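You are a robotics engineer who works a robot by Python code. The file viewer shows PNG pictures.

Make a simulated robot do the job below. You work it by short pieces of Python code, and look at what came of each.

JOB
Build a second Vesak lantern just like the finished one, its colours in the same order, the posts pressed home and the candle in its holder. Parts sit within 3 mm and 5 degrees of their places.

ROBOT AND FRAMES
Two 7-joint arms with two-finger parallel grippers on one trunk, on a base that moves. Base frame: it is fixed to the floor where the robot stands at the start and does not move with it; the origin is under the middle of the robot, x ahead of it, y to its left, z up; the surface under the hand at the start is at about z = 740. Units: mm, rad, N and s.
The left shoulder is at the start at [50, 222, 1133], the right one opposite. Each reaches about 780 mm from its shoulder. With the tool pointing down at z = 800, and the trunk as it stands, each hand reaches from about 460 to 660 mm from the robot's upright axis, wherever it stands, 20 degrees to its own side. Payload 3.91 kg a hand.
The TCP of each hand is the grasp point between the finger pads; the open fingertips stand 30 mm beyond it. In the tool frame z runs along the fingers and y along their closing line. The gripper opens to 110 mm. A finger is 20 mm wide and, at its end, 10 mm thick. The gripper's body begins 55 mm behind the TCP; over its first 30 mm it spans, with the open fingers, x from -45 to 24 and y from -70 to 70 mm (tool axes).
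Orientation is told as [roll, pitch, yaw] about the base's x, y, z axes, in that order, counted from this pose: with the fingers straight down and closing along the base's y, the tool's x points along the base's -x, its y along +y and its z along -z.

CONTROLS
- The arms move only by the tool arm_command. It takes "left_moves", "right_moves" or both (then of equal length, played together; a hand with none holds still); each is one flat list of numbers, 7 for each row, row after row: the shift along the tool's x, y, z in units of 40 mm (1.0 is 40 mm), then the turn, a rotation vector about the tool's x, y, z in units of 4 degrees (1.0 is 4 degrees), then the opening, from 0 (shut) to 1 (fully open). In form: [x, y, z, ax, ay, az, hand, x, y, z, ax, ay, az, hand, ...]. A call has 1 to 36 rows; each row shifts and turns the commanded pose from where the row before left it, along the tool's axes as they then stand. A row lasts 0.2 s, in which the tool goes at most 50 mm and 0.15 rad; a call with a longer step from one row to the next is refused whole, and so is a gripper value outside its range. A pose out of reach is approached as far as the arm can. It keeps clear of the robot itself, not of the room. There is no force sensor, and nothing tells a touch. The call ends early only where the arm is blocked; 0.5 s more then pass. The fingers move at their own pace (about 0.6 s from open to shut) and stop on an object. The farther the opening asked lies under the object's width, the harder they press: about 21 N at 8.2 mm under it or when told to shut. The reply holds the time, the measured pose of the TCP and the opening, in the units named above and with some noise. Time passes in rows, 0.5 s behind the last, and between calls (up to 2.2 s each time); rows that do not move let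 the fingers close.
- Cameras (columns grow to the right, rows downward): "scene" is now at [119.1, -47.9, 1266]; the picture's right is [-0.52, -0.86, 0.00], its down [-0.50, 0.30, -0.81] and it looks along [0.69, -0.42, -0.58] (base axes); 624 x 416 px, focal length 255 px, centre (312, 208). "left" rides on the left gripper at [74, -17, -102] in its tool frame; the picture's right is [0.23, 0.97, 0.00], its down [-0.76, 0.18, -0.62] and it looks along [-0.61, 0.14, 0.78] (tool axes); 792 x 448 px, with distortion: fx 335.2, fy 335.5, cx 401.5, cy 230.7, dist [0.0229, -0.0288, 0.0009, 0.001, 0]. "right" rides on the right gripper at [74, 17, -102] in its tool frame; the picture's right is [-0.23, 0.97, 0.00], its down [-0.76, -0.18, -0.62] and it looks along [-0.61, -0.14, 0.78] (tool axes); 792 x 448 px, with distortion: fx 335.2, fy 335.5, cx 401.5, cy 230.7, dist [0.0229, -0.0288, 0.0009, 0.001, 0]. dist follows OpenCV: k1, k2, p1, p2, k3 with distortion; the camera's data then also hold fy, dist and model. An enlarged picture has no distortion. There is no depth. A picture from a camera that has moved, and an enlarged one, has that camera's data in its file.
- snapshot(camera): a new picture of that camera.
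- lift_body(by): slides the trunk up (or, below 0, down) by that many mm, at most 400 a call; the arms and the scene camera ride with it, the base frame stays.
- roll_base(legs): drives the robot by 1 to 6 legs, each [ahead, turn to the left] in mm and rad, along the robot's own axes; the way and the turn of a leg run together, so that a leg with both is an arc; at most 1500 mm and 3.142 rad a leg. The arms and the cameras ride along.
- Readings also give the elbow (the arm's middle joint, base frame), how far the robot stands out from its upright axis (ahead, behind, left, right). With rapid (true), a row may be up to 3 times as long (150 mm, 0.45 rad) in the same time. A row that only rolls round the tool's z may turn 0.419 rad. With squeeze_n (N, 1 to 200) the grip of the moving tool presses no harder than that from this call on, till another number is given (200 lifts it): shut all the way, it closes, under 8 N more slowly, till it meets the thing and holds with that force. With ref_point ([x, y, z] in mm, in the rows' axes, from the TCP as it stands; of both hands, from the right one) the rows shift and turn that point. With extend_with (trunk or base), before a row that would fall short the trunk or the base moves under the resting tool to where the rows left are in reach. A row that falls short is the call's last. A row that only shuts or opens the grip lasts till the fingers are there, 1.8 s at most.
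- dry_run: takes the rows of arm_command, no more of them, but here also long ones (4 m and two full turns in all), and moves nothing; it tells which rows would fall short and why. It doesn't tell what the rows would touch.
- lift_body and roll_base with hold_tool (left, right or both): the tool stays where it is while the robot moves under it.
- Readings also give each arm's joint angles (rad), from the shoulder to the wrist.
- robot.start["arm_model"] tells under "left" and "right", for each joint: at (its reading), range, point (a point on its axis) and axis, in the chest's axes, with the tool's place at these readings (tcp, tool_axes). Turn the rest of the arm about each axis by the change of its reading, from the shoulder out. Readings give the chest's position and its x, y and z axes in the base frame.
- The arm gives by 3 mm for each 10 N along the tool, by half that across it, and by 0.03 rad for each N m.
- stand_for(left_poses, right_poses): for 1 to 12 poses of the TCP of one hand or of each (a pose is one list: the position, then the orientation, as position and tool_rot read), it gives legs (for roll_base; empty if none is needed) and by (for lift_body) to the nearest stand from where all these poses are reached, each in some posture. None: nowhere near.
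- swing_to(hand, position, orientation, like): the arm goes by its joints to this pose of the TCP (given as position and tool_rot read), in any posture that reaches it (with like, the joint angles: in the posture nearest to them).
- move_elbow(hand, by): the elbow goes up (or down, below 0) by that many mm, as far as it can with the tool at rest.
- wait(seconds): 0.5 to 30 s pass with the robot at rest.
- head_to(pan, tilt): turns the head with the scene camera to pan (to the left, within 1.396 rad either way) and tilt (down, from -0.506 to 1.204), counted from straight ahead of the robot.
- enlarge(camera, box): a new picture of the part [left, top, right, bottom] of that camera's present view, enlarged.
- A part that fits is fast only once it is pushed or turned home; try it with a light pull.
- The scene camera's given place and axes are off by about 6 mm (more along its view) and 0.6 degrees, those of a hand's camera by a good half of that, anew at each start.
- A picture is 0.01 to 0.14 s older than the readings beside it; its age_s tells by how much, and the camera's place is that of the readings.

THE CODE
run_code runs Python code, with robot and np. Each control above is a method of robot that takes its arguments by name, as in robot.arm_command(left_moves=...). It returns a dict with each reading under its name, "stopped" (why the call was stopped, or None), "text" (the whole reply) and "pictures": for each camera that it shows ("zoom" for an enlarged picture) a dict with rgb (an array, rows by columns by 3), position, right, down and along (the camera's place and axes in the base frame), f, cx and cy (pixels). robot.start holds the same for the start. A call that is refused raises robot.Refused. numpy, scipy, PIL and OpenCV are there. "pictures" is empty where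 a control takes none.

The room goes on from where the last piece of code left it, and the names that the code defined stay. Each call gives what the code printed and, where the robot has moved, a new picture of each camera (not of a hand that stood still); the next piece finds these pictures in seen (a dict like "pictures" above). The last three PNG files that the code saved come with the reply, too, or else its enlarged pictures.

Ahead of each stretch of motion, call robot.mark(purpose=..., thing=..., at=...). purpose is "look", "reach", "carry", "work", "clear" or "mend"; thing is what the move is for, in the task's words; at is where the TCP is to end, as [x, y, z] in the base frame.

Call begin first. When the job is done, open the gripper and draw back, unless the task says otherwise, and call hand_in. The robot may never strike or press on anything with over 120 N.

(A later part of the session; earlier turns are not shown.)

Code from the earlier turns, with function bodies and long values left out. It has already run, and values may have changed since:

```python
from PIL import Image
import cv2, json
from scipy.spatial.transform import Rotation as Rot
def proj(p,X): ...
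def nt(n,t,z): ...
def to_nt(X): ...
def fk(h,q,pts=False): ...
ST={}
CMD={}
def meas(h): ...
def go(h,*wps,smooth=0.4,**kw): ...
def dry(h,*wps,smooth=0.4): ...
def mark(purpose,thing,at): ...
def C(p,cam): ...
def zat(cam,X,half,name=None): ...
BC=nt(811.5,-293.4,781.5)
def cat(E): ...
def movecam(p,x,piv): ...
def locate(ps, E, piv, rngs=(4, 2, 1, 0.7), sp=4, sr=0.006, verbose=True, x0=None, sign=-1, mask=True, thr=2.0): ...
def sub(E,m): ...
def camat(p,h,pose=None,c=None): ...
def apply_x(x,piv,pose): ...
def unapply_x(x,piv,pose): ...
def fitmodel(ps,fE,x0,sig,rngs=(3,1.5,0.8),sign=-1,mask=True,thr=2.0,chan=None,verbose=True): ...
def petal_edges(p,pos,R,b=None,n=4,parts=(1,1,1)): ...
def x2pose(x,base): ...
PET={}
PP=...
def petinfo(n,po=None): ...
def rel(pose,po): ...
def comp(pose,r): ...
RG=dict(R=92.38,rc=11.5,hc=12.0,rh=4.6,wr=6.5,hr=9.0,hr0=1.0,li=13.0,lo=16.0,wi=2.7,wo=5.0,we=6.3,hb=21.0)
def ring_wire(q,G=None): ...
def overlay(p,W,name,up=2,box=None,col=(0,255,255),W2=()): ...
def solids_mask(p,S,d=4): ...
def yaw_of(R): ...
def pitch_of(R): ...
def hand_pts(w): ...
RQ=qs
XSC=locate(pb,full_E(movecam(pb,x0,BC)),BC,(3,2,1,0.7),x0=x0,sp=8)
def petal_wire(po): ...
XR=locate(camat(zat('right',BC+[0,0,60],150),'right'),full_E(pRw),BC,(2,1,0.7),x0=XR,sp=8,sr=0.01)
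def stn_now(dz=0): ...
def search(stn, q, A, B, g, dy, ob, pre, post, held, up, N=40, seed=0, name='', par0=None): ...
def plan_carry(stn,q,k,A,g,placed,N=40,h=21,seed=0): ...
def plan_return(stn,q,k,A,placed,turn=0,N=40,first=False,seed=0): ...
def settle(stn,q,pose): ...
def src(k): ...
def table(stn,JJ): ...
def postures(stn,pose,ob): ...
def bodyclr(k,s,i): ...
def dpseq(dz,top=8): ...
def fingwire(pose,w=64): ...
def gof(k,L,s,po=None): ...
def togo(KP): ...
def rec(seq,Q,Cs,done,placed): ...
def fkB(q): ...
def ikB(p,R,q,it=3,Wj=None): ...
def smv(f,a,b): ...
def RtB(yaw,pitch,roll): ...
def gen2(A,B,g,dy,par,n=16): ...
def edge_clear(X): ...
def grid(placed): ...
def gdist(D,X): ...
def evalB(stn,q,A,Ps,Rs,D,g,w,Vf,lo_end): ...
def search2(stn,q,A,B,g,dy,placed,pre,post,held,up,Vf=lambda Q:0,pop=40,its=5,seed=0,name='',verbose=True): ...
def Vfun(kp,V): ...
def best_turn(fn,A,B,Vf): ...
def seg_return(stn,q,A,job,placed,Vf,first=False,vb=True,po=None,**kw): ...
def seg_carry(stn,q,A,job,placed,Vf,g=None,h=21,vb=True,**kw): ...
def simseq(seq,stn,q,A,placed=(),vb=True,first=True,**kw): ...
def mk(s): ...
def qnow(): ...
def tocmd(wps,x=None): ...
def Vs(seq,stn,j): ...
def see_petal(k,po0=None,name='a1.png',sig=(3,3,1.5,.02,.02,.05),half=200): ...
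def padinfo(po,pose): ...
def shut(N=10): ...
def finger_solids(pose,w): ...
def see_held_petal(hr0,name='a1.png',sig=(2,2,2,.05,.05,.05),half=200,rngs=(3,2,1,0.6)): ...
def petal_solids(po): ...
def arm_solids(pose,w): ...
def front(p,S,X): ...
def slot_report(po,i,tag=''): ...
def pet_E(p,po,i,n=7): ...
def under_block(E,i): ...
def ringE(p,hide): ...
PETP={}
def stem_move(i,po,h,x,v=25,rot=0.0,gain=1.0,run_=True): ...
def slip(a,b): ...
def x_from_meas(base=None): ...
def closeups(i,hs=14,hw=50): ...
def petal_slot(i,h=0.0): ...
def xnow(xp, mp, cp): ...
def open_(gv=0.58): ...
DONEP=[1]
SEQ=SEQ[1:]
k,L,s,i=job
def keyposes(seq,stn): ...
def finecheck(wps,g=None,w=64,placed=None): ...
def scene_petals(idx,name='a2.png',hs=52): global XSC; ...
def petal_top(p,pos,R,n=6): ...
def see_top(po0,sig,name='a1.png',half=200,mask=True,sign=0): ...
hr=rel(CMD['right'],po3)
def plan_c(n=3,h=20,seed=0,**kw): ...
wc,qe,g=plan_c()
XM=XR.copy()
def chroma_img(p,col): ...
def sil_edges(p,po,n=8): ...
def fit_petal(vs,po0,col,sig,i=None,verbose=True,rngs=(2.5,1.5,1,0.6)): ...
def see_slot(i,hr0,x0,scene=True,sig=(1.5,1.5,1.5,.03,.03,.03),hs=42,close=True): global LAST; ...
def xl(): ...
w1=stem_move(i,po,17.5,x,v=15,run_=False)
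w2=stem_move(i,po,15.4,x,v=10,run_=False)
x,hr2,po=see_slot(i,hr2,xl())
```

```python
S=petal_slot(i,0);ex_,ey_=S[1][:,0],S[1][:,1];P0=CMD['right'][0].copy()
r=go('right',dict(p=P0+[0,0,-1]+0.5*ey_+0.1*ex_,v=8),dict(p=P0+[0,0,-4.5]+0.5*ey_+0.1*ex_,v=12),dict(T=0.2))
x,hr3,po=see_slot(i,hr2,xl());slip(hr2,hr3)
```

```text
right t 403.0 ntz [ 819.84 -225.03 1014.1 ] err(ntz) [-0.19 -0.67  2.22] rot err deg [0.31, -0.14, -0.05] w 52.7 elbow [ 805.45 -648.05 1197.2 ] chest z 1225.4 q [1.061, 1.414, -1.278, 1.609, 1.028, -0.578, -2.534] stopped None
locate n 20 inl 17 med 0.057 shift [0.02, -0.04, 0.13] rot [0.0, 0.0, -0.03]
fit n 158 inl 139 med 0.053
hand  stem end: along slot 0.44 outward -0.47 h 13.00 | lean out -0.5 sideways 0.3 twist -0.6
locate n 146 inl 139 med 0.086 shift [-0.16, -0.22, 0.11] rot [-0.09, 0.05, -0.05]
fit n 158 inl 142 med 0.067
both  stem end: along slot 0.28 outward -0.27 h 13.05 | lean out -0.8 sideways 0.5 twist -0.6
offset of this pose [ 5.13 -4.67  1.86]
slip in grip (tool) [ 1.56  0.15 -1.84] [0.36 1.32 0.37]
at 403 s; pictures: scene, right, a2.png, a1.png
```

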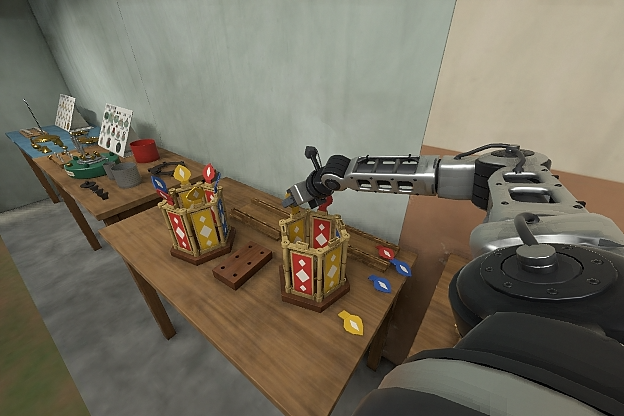

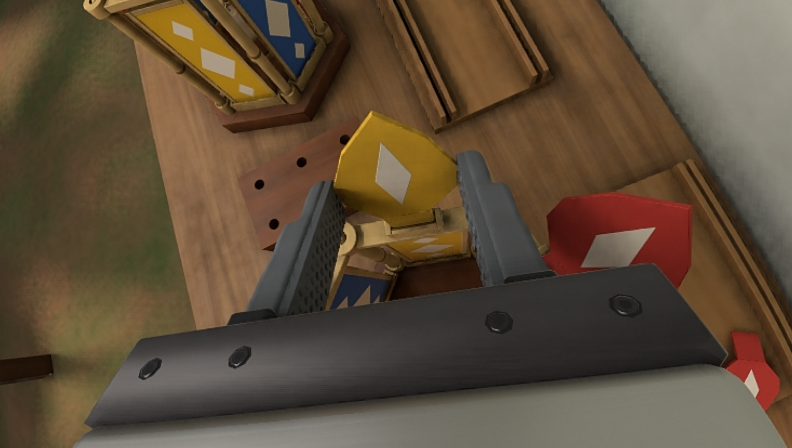

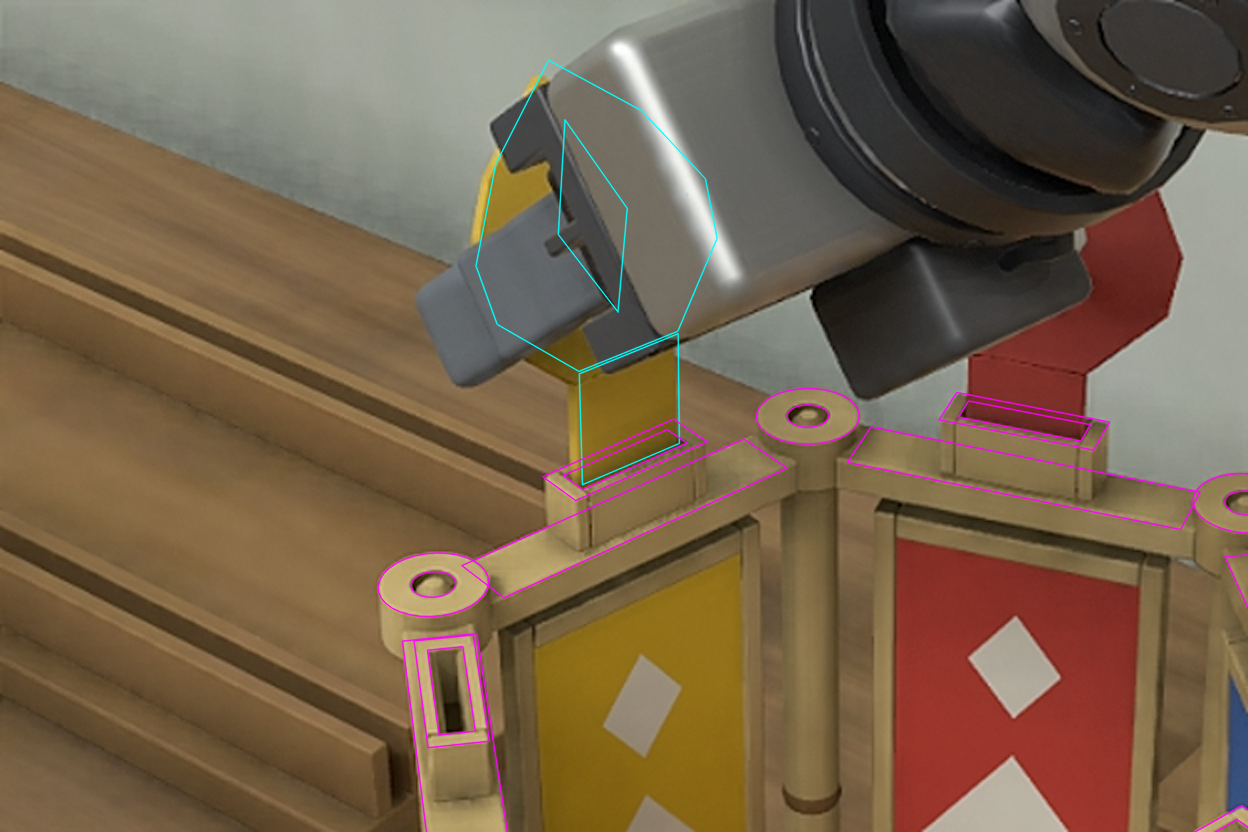

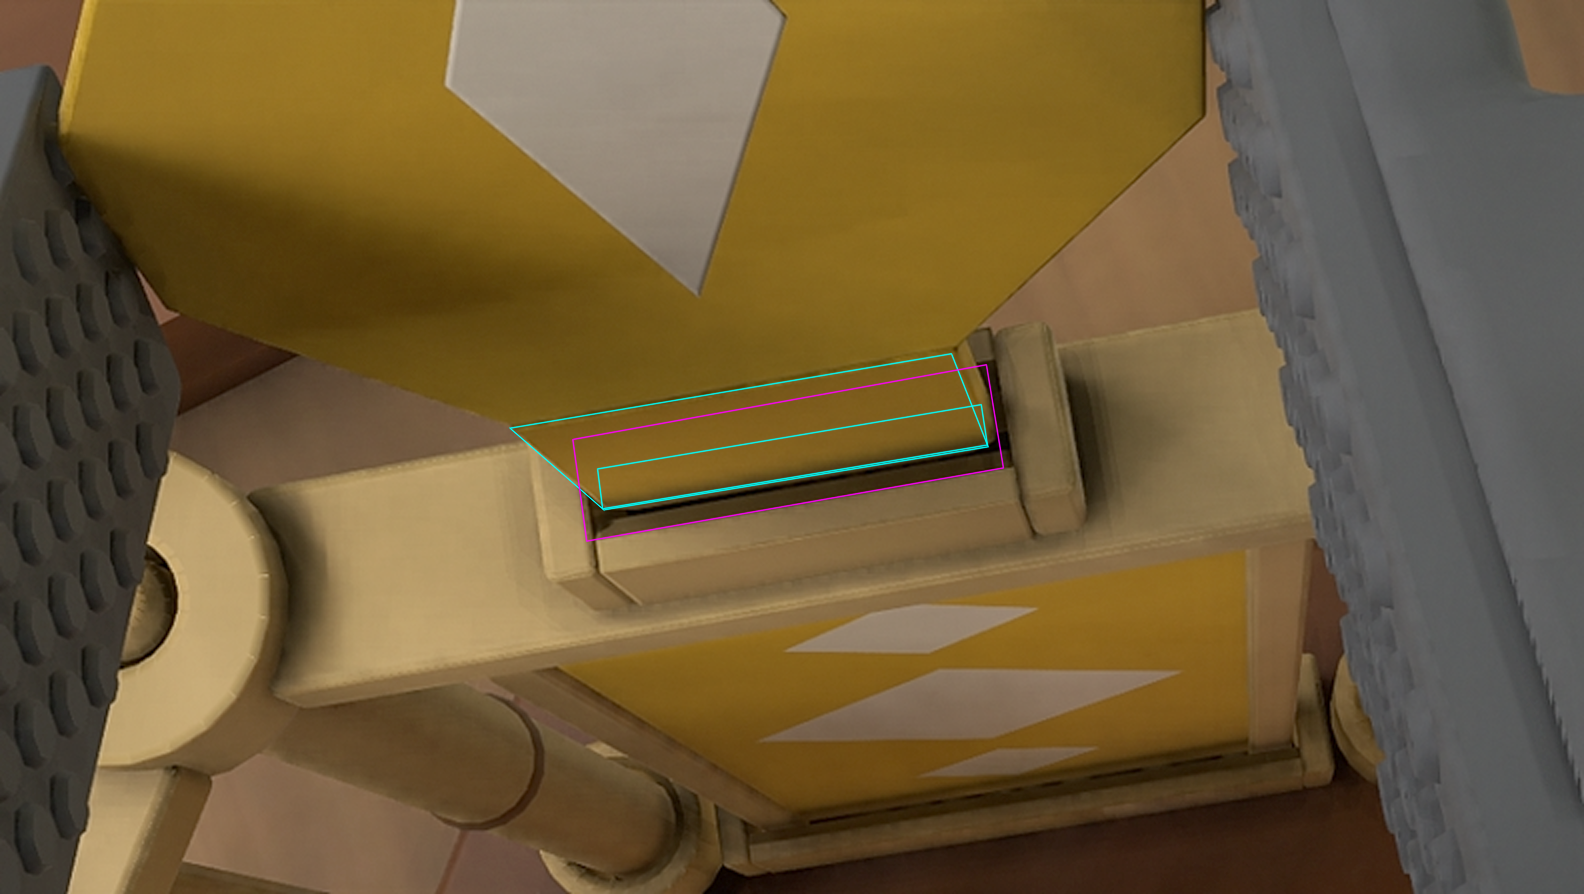

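```python
P0=CMD['right'][0].copy()
r=go('right',dict(p=P0+[0,0,-10.6],v=15),dict(T=0.2))
def scene_fit(i,po0,hs=42,name='a2.png',sig=(1,1,3,.03,.01,.01),rngs=(4,2.5,1.5,1,0.6)):
    col='yrb'[i%3];piv=petal_slot(i,0)[0]-[0,0,12];tool=apply_x(XR,BC,CMD['right']);others=[s_ for j in DONEP if j!=i for s_ in petal_solids(PETP[j])]
    pz=C(zat('scene',unapply_x(XSC,BC,(piv+[0,0,20],np.eye(3)))[0],hs),'scene');pq=movecam(pz,XSC,BC);S=front(pq,arm_solids(tool,ST['right_width'])+others,piv)
    dx=locate(pq,ringE(pq,S+petal_solids(po0)+others),piv,(3,2,1,0.6),sp=1.5,sr=0.003,mask=False,thr=2.5);pq=movecam(pq,dx,piv)
    po=fit_petal([(pq,solids_mask(pq,[s_.mean(0)+(s_-s_.mean(0))*0.9 for s_ in S],1))],po0,col,sig,i,rngs=rngs);slot_report(po,i,'scene')
    overlay(pq,petal_wire(po),name,2,W2=ring_wire(RQ)[2::5]);return po
po=scene_fit(i,petal_slot(i,0.5))
```

```text
right t 404.5 ntz [ 820.4  -224.11 1004.4 ] err(ntz) [0.37 0.26 3.12] rot err deg [0.42, -0.16, -0.17] w 52.7 elbow [ 805.08 -646.57 1196.2 ] chest z 1225.5 q [1.042, 1.405, -1.285, 1.599, 1.004, -0.553, -2.513] stopped None
locate n 127 inl 120 med 0.084 shift [-0.07, -0.29, 0.09] rot [-0.1, 0.04, -0.05]
fit n 15 inl 13 med 0.07
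scene stem end: along slot -0.33 outward 0.19 h 0.64 | lean out 0.0 sideways 0.0 twist -0.2
at 405 s; pictures: scene, right, a2.png
```

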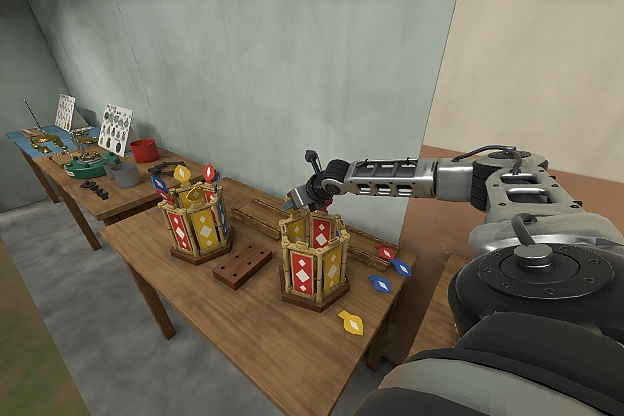

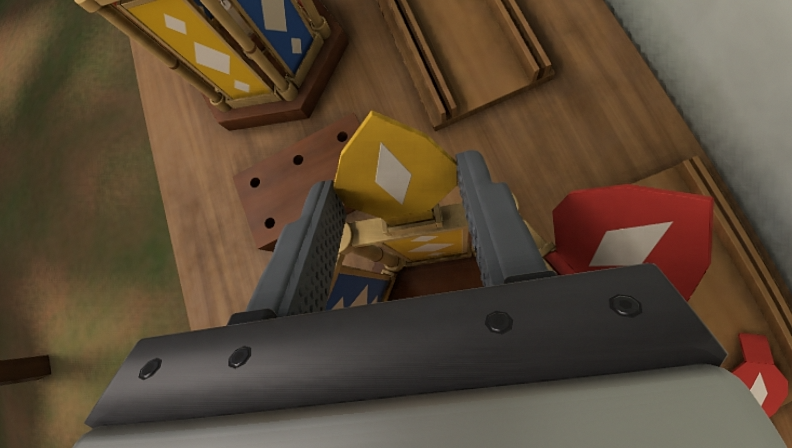

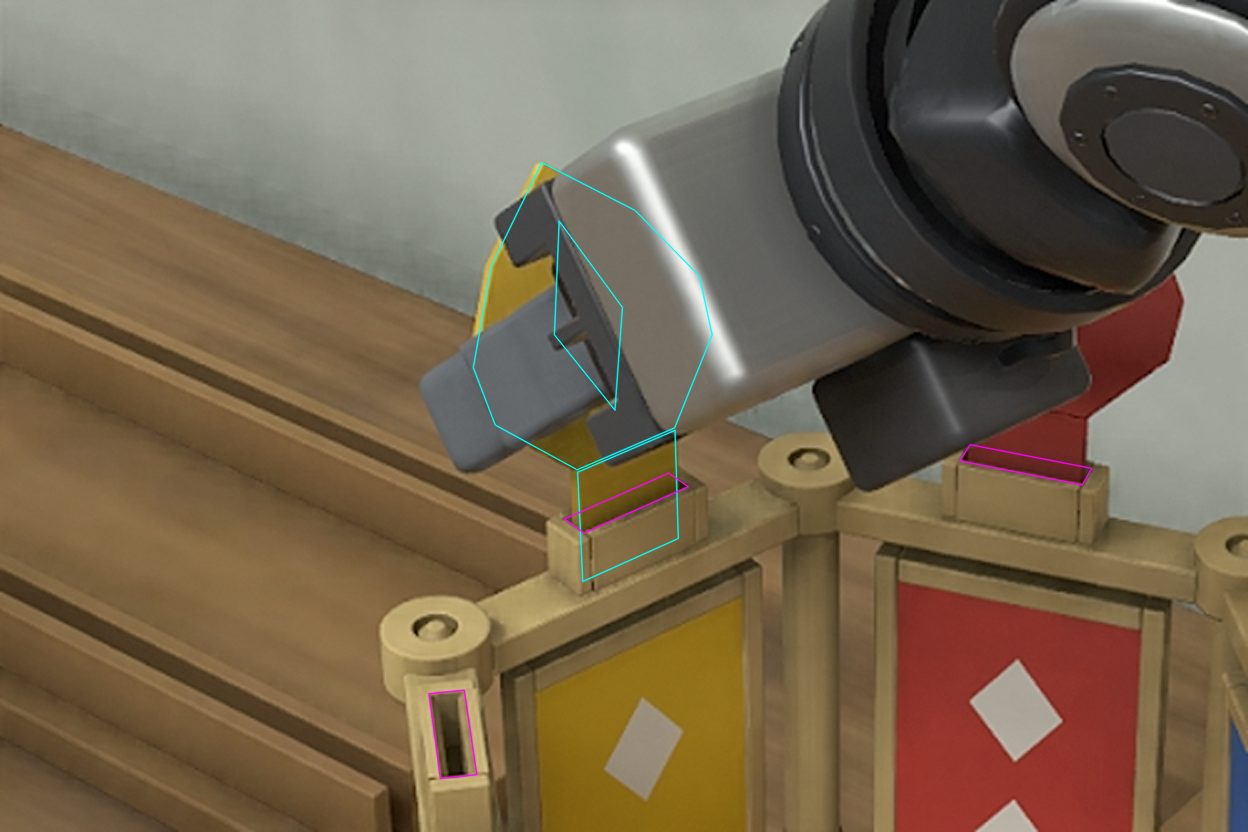

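```python
mark('clear','yellow petal',CMD['right'][0]-CMD['right'][1][:,2]*26+[0,0,14])
r=open_()
po=scene_fit(i,po);PETP[0]=po;DONEP=[1,0];SEQ=SEQ[1:];job=SEQ[0];k,L,s,i=job;print(SEQ)
stn=stn_now();A=apply_x(XR,BC,CMD['right'])
for LL in (40,44):
  for seed in (0,1):
    jb=(k,LL,s,i);sq=[jb]+SEQ[1:2]
    w1,q1,c1=seg_return(stn,qnow(),A,jb,DONEP,Vs(sq,stn,0),pop=50,its=6,seed=seed)
    Ag=comp(PET[k],gof(k,LL,s));q1=settle(stn,q1,Ag)
    w2,q2,c2=seg_carry(stn,q1,Ag,jb,DONEP,Vs(sq,stn,1),pop=70,its=8,seed=seed)
    print('   seated',settle(stn,q2,comp(petal_slot(i,0),gof(k,LL,s))).round(2))
    dry('right',*tocmd(w1+[dict(p=Ag[0],R=Ag[1])]+w2+[dict(p=w2[-1]['p']-[0,0,21],R=w2[-1]['R'])]))
```

```text
right t 405.1 ntz [ 819.72 -224.31 1002.7 ] err(ntz) [-0.3   0.05  1.42] rot err deg [0.09, 0.21, -0.05] w 63.9 elbow [ 805.08 -646.57 1196.2 ] chest z 1225.4 q [1.042, 1.403, -1.285, 1.593, 1.023, -0.555, -2.525] stopped None
locate n 127 inl 118 med 0.088 shift [0.05, 0.02, -0.14] rot [-0.11, 0.05, -0.03]
fit n 15 inl 15 med 0.067
scene stem end: along slot -0.01 outward -0.31 h 1.37 | lean out 1.9 sideways -1.5 twist -0.3
[('py1', 40, -1, 3), ('pr2', 40, -1, 4), ('pb2', 24, 1, 5), ('pb1', 37, -1, 2)]
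to py1  c 4.4 T 2.3 dy   -4 body 70 fing 25 room 47 | e 0.0 v 1.0 m 0.13/0.52 arm 138 | e 0.0 v 1.0 m 0.13/0.54 arm 138 [0.82, 1.55, -2.04, 1.98, -0.58, -0.65, -0.88] [816.0, -701.0, 1201.0]
py1>3   c 7.8 T 3.0 dy    3 body 56 fing 25 room 45 | e 0.0 v 1.2 m 0.10/0.10 arm 137 | e 0.1 v 1.5 m 0.08/0.08 arm 137 [-1.04, 2.46, 0.09, 1.06, -0.57, 1.59, -0.14] [718.0, -495.0, 1326.0]
   seated [-1.09  2.46  0.1   1.04 -0.57  1.55 -0.14]
dry 34 every row is in reach
to py1  c 4.3 T 2.3 dy   -4 body 70 fing 28 room 47 | e 0.0 v 1.0 m 0.14/0.39 arm 138 | e 0.0 v 1.0 m 0.14/0.49 arm 138 [0.95, 1.55, -2.18, 1.98, -0.58, -0.65, -0.88] [816.0, -700.0, 1202.0]
py1>3   c 8.5 T 3.4 dy    3 body 56 fing 31 room 45 | e 0.0 v 1.3 m 0.09/0.09 arm 137 | e 0.3 v 1.6 m 0.08/0.08 arm 137 [-1.04, 2.47, 0.07, 1.06, -0.55, 1.58, -0.15] [716.0, -494.0, 1327.0]
   seated [-1.09  2.47  0.08  1.04 -0.55  1.55 -0.15]
dry 36 every row is in reach
to py1  c 4.5 T 2.4 dy   -4 body 70 fing 26 room 39 | e 0.0 v 0.8 m 0.13/0.42 arm 123 | e 0.0 v 0.8 m 0.13/0.49 arm 123 [0.87, 1.52, -2.15, 1.96, -0.72, -0.74, -0.76] [816.0, -696.0, 1196.0]
py1>3   c 7.1 T 3.3 dy    3 body 68 fing 30 room 38 | e 0.0 v 1.4 m 0.16/0.16 arm 122 | e 0.2 v 1.5 m 0.16/0.16 arm 122 [-0.96, 2.41, 0.12, 1.15, -0.64, 1.52, -0.08] [729.0, -512.0, 1336.0]
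   seated [-1.02  2.41  0.13  1.13 -0.64  1.48 -0.08]
dry 36 every row is in reach
to py1  c 4.5 T 2.4 dy   -4 body 70 fing 24 room 39 | e 0.0 v 0.8 m 0.14/0.39 arm 123 | e 0.0 v 0.8 m 0.14/0.47 arm 123 [0.9, 1.52, -2.18, 1.96, -0.72, -0.74, -0.75] [816.0, -696.0, 1196.0]
py1>3   c 7.2 T 3.1 dy    3 body 68 fing 33 room 38 | e 0.0 v 1.2 m 0.14/0.14 arm 122 | e 0.6 v 2.2 m 0.15/0.15 arm 122 [-0.96, 2.43, 0.09, 1.15, -0.61, 1.51, -0.1] [726.0, -510.0, 1338.0]
   seated [-1.02  2.42  0.1   1.13 -0.61  1.47 -0.1 ]
dry 35 every row is in reach
at 405 s; pictures: scene, right, a2.png
```

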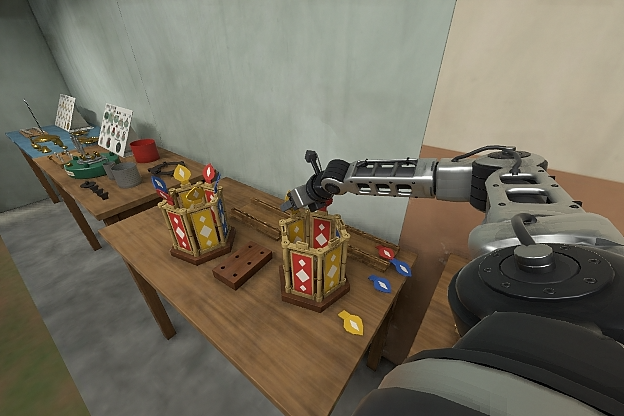

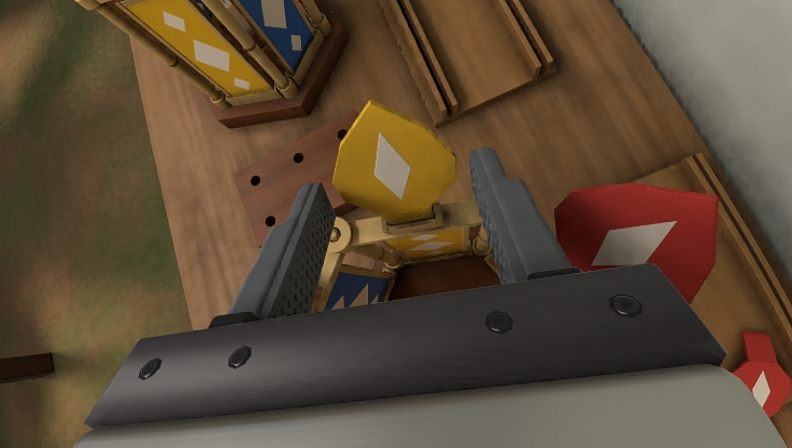

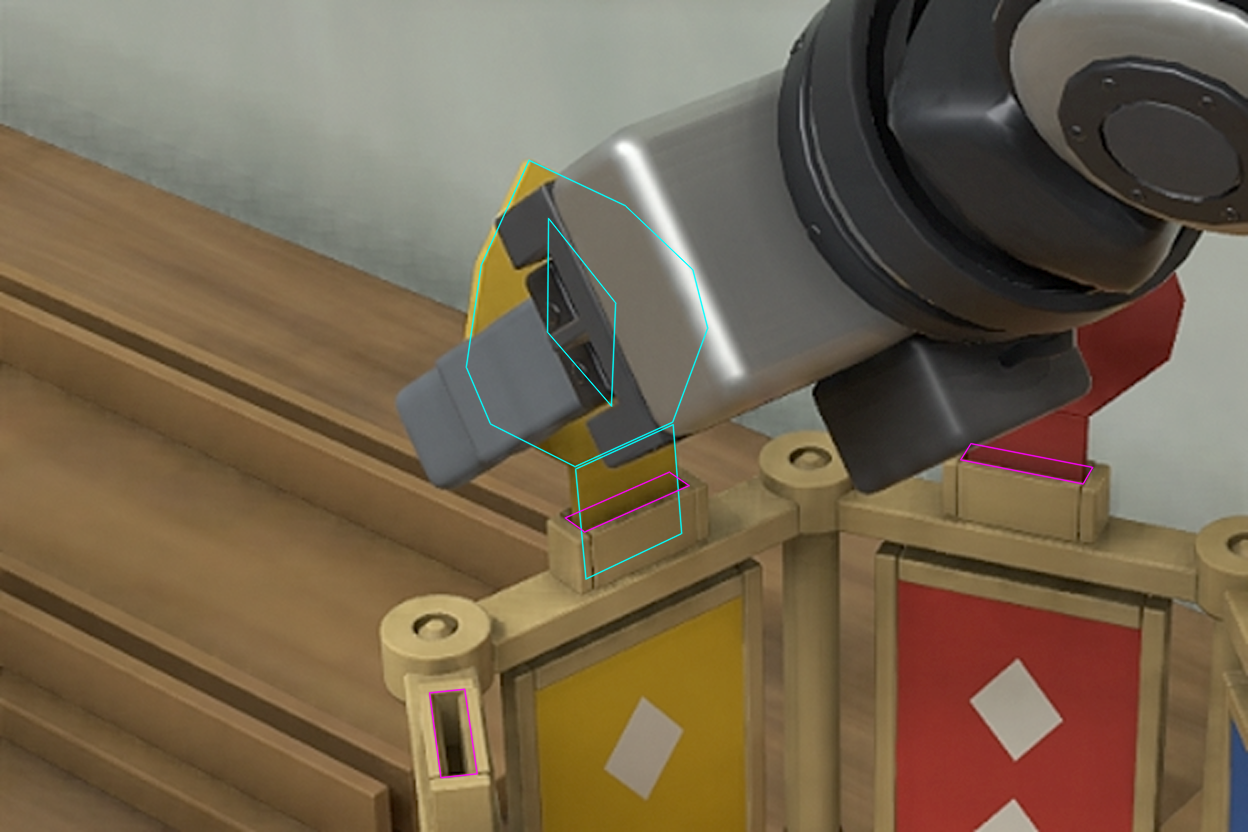

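```python
SEQ[0]=('py1',43,-1,3);job=SEQ[0];k,L,s,i=job
wps,qe,c=seg_return(stn,qnow(),A,job,DONEP,Vs(SEQ[:2],stn,0),pop=70,its=8)
wc=tocmd(wps);rd=dry('right',*wc);finecheck(wps)
print([(to_nt(w['p']).round().tolist(),round(yaw_of(w['R'])),round(pitch_of(w['R']))) for w in wc[::3]+wc[-1:]])
assert 'every row is in reach' in rd['text']
```

```text
to py1  c 4.4 T 2.3 dy   -4 body 70 fing 27 room 41 | e 0.0 v 0.8 m 0.13/0.38 arm 127 | e 0.0 v 0.8 m 0.13/0.48 arm 127 [0.92, 1.53, -2.19, 1.97, -0.69, -0.71, -0.78] [816.0, -697.0, 1198.0]
dry 16 every row is in reach
rows: body [43, 53, 71, 87, 87, 90, 98, 105, 107, 107, 109, 112, 105, 100, 99, 99]
rows: fing [5, 13, 29, 51, 60, 49, 35, 22, 28, 36, 54, 65, 72, 69, 61, 59]
[([816.0, -244.0, 1032.0], -101, -49), ([797.0, -271.0, 1039.0], -103, -49), ([759.0, -335.0, 1034.0], -105, -48), ([733.0, -414.0, 975.0], -107, -45), ([734.0, -465.0, 895.0], -106, -43), ([747.0, -480.0, 841.0], -105, -43), ([748.0, -481.0, 801.0], -105, -43)]
at 405 s; pictures: scene
```

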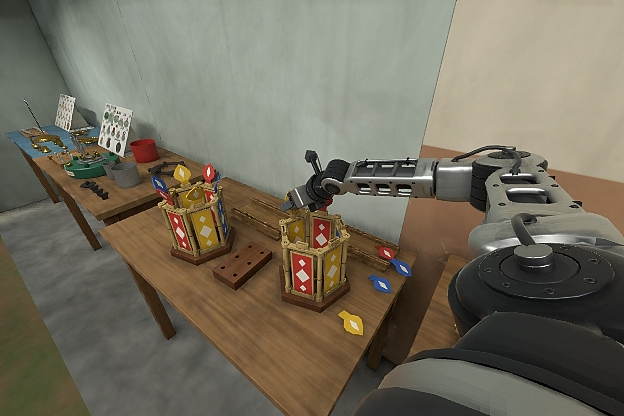

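```python
mark('reach','yellow petal',unapply_x(XR,BC,comp(PET[k],gof(k,L,s)))[0])
r=go('right',*wc);print('predicted',qe.round(2))
pq=scene_petals([0,1],hs=56)
po=see_top(unapply_x(XR,BC,PET[k]),(3,3,0.5,.005,.005,.05),None,sign=-1);petinfo(k,po)
p=camat(zat('right',po[0],230),'right')
G=comp(po,gof(k,L,s,po));overlay(p,petal_wire(po),'a1.png',2,W2=fingwire(G))
print('grasp',to_nt(G[0]),'from hover',to_nt(G[0]-CMD['right'][0]))
```

```text
right t 408.8 ntz [ 748.91 -481.47  800.5 ] err(ntz) [ 1.19 -0.6  -0.47] rot err deg [0.27, -0.04, -0.35] w 63.9 elbow [ 809.78 -695.53 1199.6 ] chest z 1221.8 q [0.901, 1.543, -2.159, 1.977, -0.684, -0.709, -0.789] stopped None
predicted [ 0.92  1.53 -2.19  1.97 -0.69 -0.71 -0.78]
locate n 504 inl 459 med 0.102 shift [-0.26, -0.28, 0.23] rot [-0.05, -0.0, -0.02]
fit n 111 inl 102 med 0.037
slot 0 stem end: along slot 0.06 outward -0.35 h 0.65 | lean out 3.8 sideways -0.1 twist -0.4
fit n 111 inl 110 med 0.064
slot 1 stem end: along slot -0.15 outward -0.07 h 0.76 | lean out 2.6 sideways 0.5 twist 0.5
fit n 98 inl 98 med 0.091
shift [-0.5  -1.13  0.61] turn [-0.2   0.11  0.42]
py1 joint [ 757.53 -444.59  748.53] tip [ 742.64 -500.38  741.36] wide [ 724.76 -462.76  745.31] [ 776.88 -476.67  745.29] stem end [ 775.21 -424.07  740.94] [ 752.41 -417.98  740.95] bearing -105 stem pitch 17 roll 0
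grasp [ 747.5  -482.18  769.66] from hover [ -0.22  -1.31 -31.31]
at 409 s; pictures: scene, right, a2.png, a1.png
```

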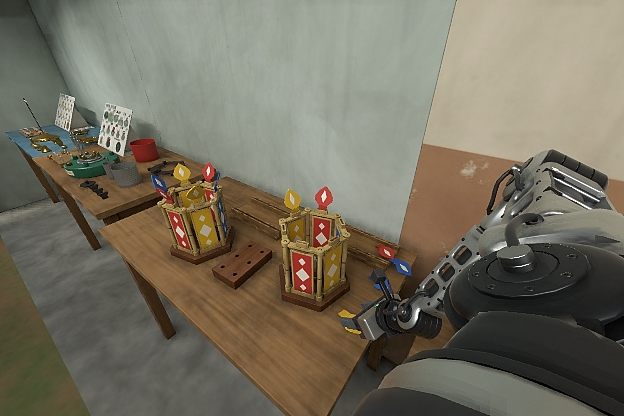

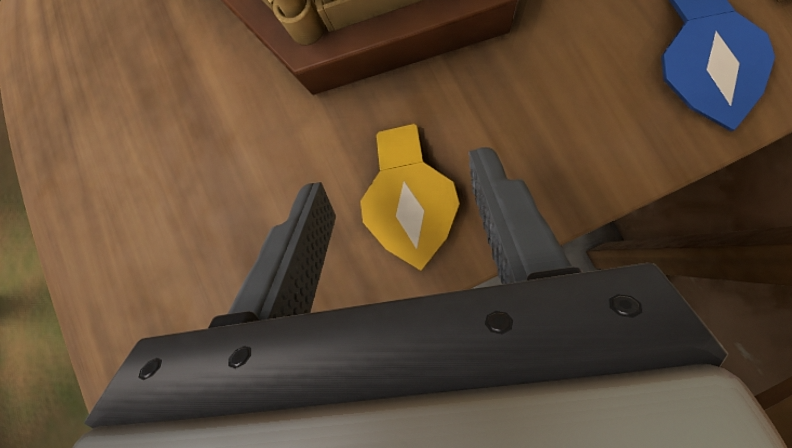

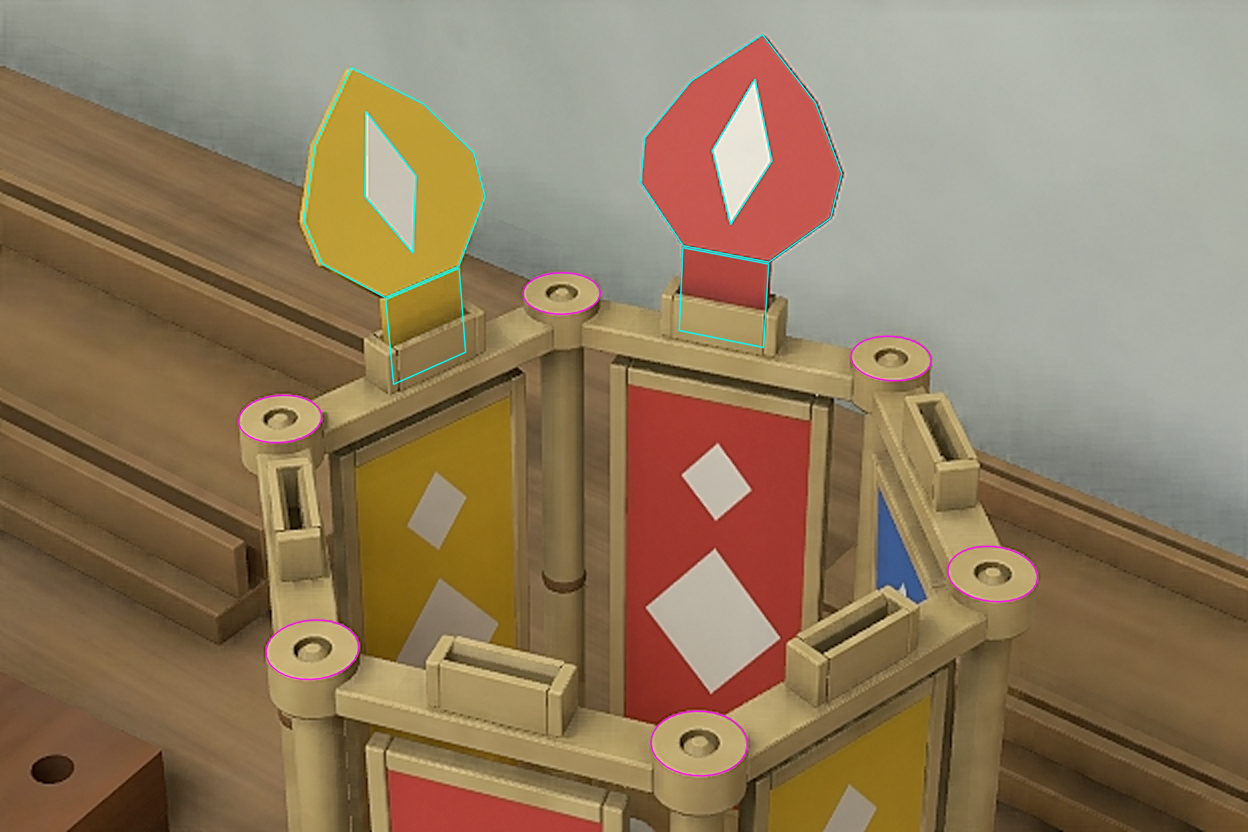

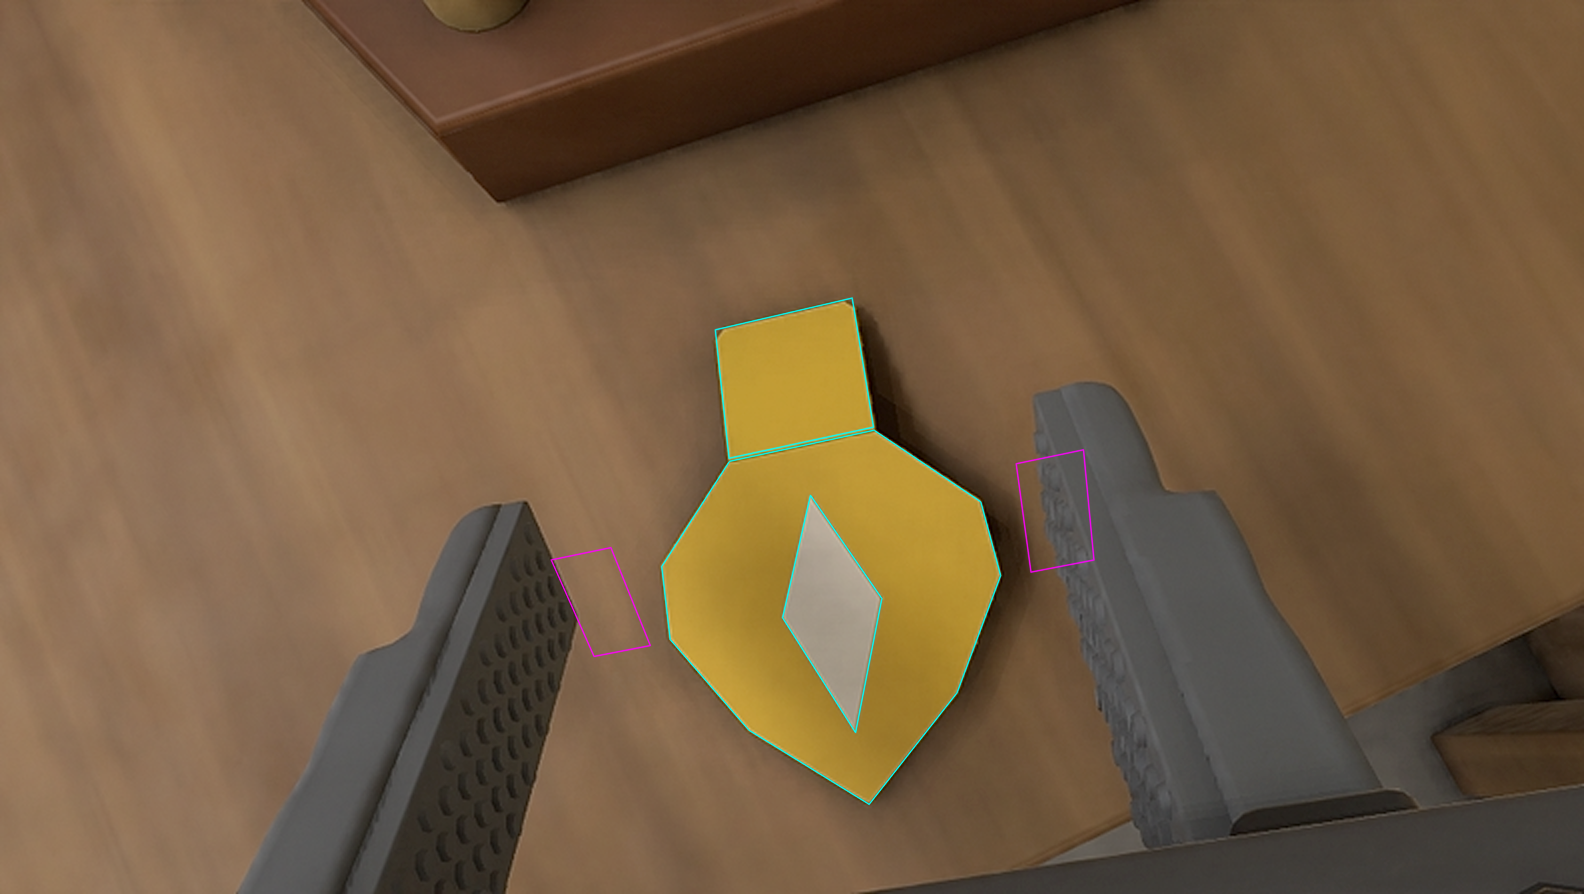

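```python
tool=apply_x(XR,BC,CMD['right']);Wc=tool[0]+tool[1]@[0,0,-170]
pz=movecam(C(zat('scene',Wc,95),'scene'),XSC,BC)
HPs,FPs=hand_pts(64);im=overlay(pz,[np.array([nt(582,-611,801),nt(1050,-599,801)])],None,2)
for X in proj(pz,HPs[::2]@tool[1].T+tool[0]): cv2.circle(im,(int(X[0]*2),int(X[1]*2)),1,(255,0,255),-1)
Image.fromarray(im).save('a2.png')
Gm=apply_x(XR,BC,G);X=HPs@Gm[1].T+Gm[0];d=edge_clear(X);print(d.min(),HPs[d.argmin()],to_nt(X[d.argmin()]))
qg=settle(stn_now(),qnow(),Gm);_,_,Pj,Aj=fk('right',qg,True);stn=stn_now();Wp=stn[1]@Pj[5]+stn[0];ax=stn[1]@Aj[5]
print('wrist',to_nt(Wp),'axis',to_nt(ax),'clear of centre',edge_clear(Wp[None]),edge_clear(np.array([Wp+45*ax,Wp-45*ax])))
```

```text
19.169827147976278 [ -45.   20. -102.] [ 746.29 -591.89  813.07]
wrist [ 720.21 -613.14  908.12] axis [-0.64  0.64  0.42] clear of centre [92.52] [126.84  58.35]
at 409 s; pictures: a2.png
```

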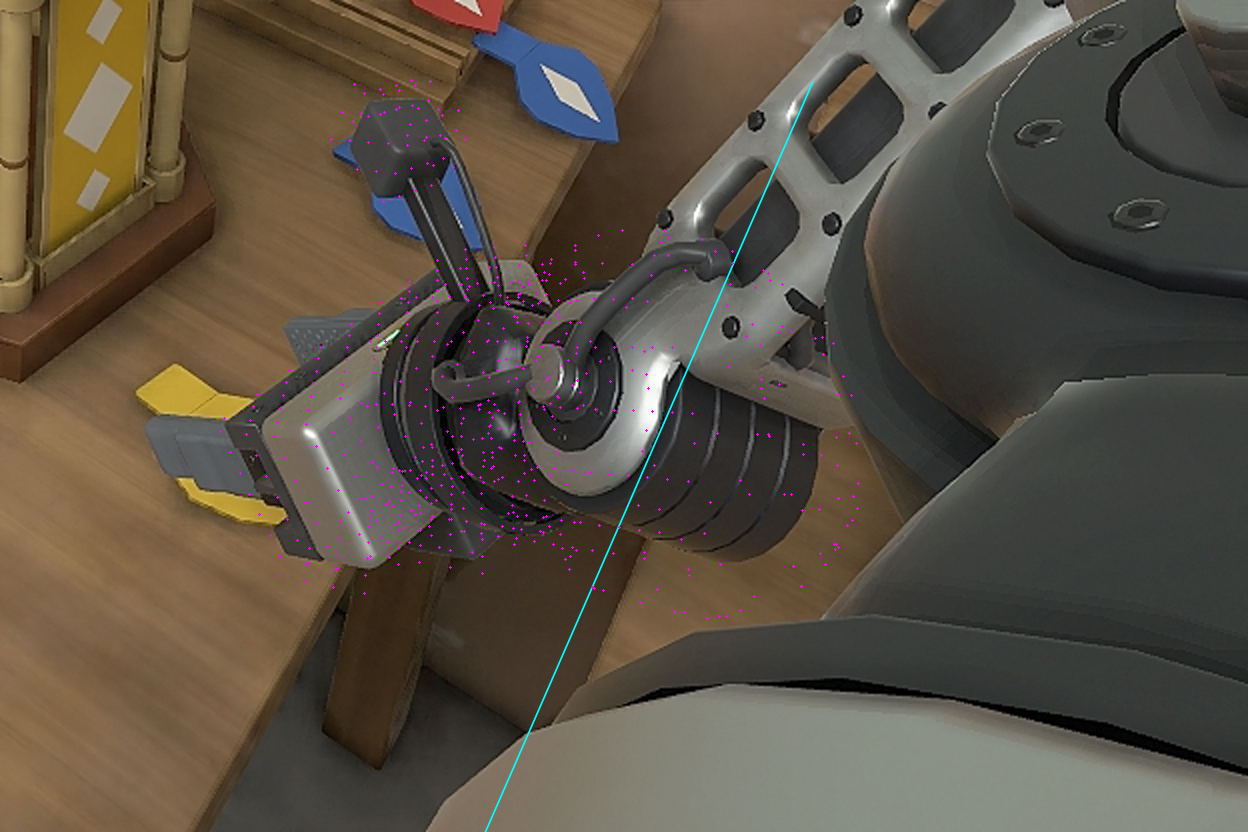

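```python
def descend_(G,dz=0.4): return go('right',dict(p=G[0]+[0,0,8],R=G[1],v=70),dict(p=G[0]-[0,0,dz],v=30))
r=descend_(G,0.6)
po2=see_top(po,(2,2,1.5,.01,.01,.03),'a2.png',sign=-1);padinfo(po2,CMD['right'])
```

```text
right t 410.2 ntz [ 747.82 -481.98  770.3 ] err(ntz) [0.32 0.2  1.24] rot err deg [0.19, -0.07, -0.14] w 63.9 elbow [ 809.17 -672.16 1173.4 ] chest z 1221.8 q [0.838, 1.429, -2.173, 1.866, -0.75, -0.756, -0.672] stopped None
fit n 98 inl 98 med 0.059
shift [ 0.8   0.62 -0.45] turn [-0.45  0.18 -0.01]
 fingertip corner: across 0.61 along leaf 11.18 below leaf -7.19 z 753.9
 fingertip corner: across 0.60 along leaf 27.28 below leaf 4.68 z 740.3
at 410 s; pictures: scene, right, a2.png
```

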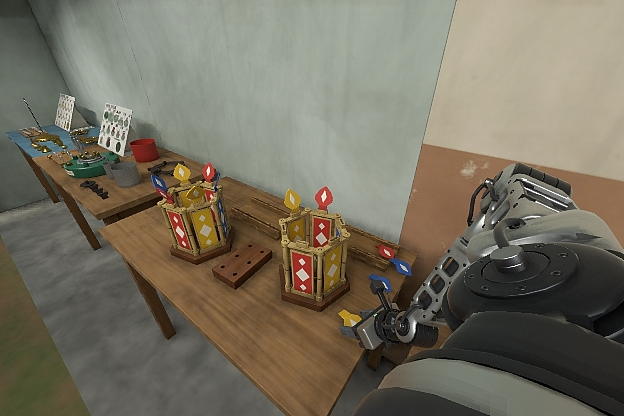

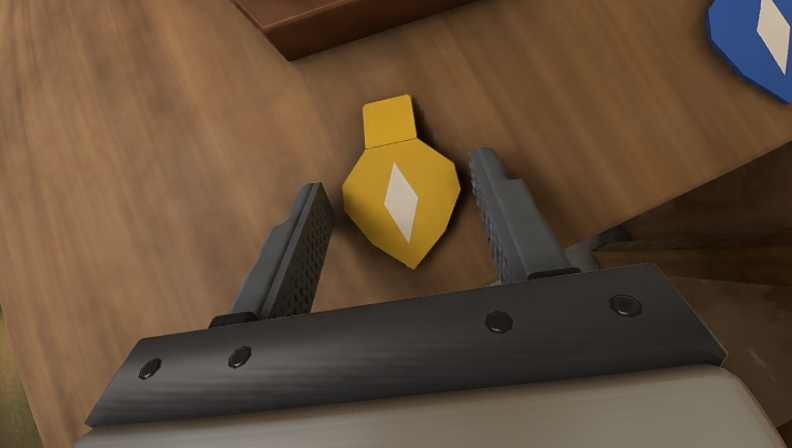

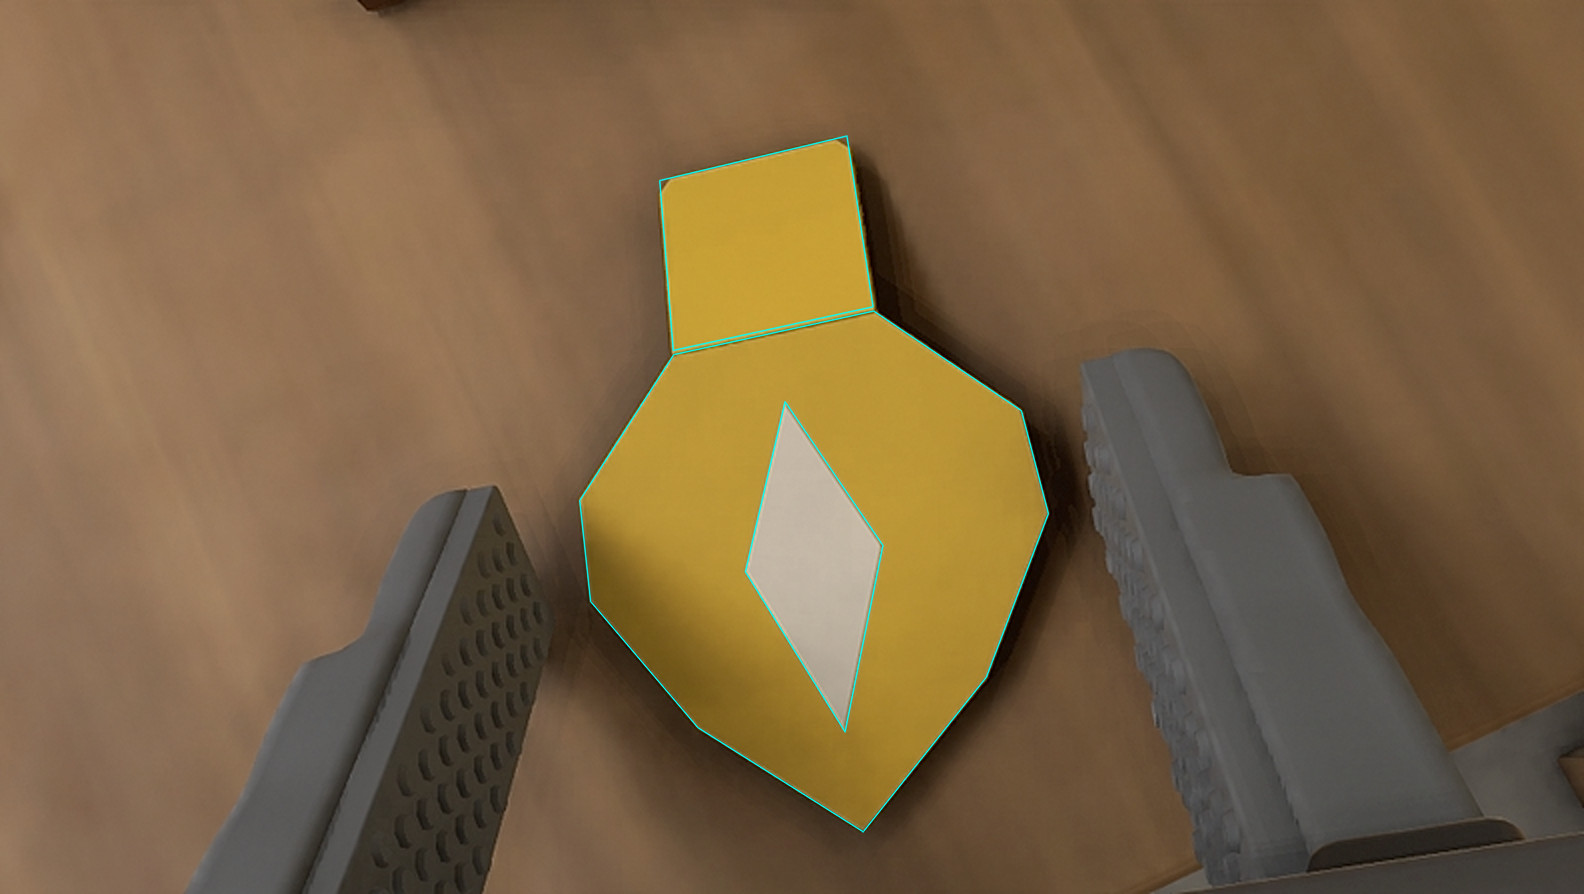

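```python
r=shut()
po3=see_top(po2,(2,2,1,.02,.02,.03),sign=-1);padinfo(po3,CMD['right']);hr=rel(CMD['right'],po3)
wc,qe,g=plan_c(n=2)
```

```text
right t 411.4 ntz [ 747.55 -480.45  770.5 ] err(ntz) [0.04 1.73 1.44] rot err deg [0.19, -0.07, -0.14] w 53.2 elbow [ 802.94 -669.24 1175.  ] chest z 1221.8 q [0.84, 1.433, -2.173, 1.868, -0.75, -0.754, -0.674] stopped None
fit n 86 inl 77 med 0.05
shift [-0.28  0.07  0.11] turn [-0.13  0.33 -0.01]
 fingertip corner: across 0.36 along leaf 11.22 below leaf -7.04 z 753.9
 fingertip corner: across 0.27 along leaf 27.27 below leaf 4.89 z 740.3
py1>3   c 7.2 T 3.4 dy    3 body 63 fing 24 room 39 | e 0.0 v 1.2 m 0.12/0.12 arm 124 | e 0.3 v 1.6 m 0.16/0.16 arm 124 [-0.96, 2.44, 0.06, 1.14, -0.6, 1.51, -0.12] [721.0, -509.0, 1337.0]
dry 23 every row is in reach
rows: body [100, 100, 101, 107, 124, 127, 132, 140, 148, 157, 163, 166, 166, 163, 150, 138, 123, 107, 93, 81, 70, 67, 66]
rows: fing [18, 18, 19, 36, 33, 31, 27, 21, 29, 46, 61, 62, 57, 52, 48, 44, 41, 35, 26, 18, 12, 10, 9]
[([747.0, -482.0, 799.0], -105, -43), ([766.0, -484.0, 867.0], -103, -49), ([806.0, -467.0, 994.0], -99, -50), ([833.0, -409.0, 1064.0], -100, -26), ([820.0, -363.0, 1061.0], -103, 9), ([793.0, -359.0, 1046.0], -102, 28), ([791.0, -359.0, 1032.0], -102, 29), ([791.0, -359.0, 1032.0], -102, 29)]
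at 411 s; pictures: scene, right, a1.png
```

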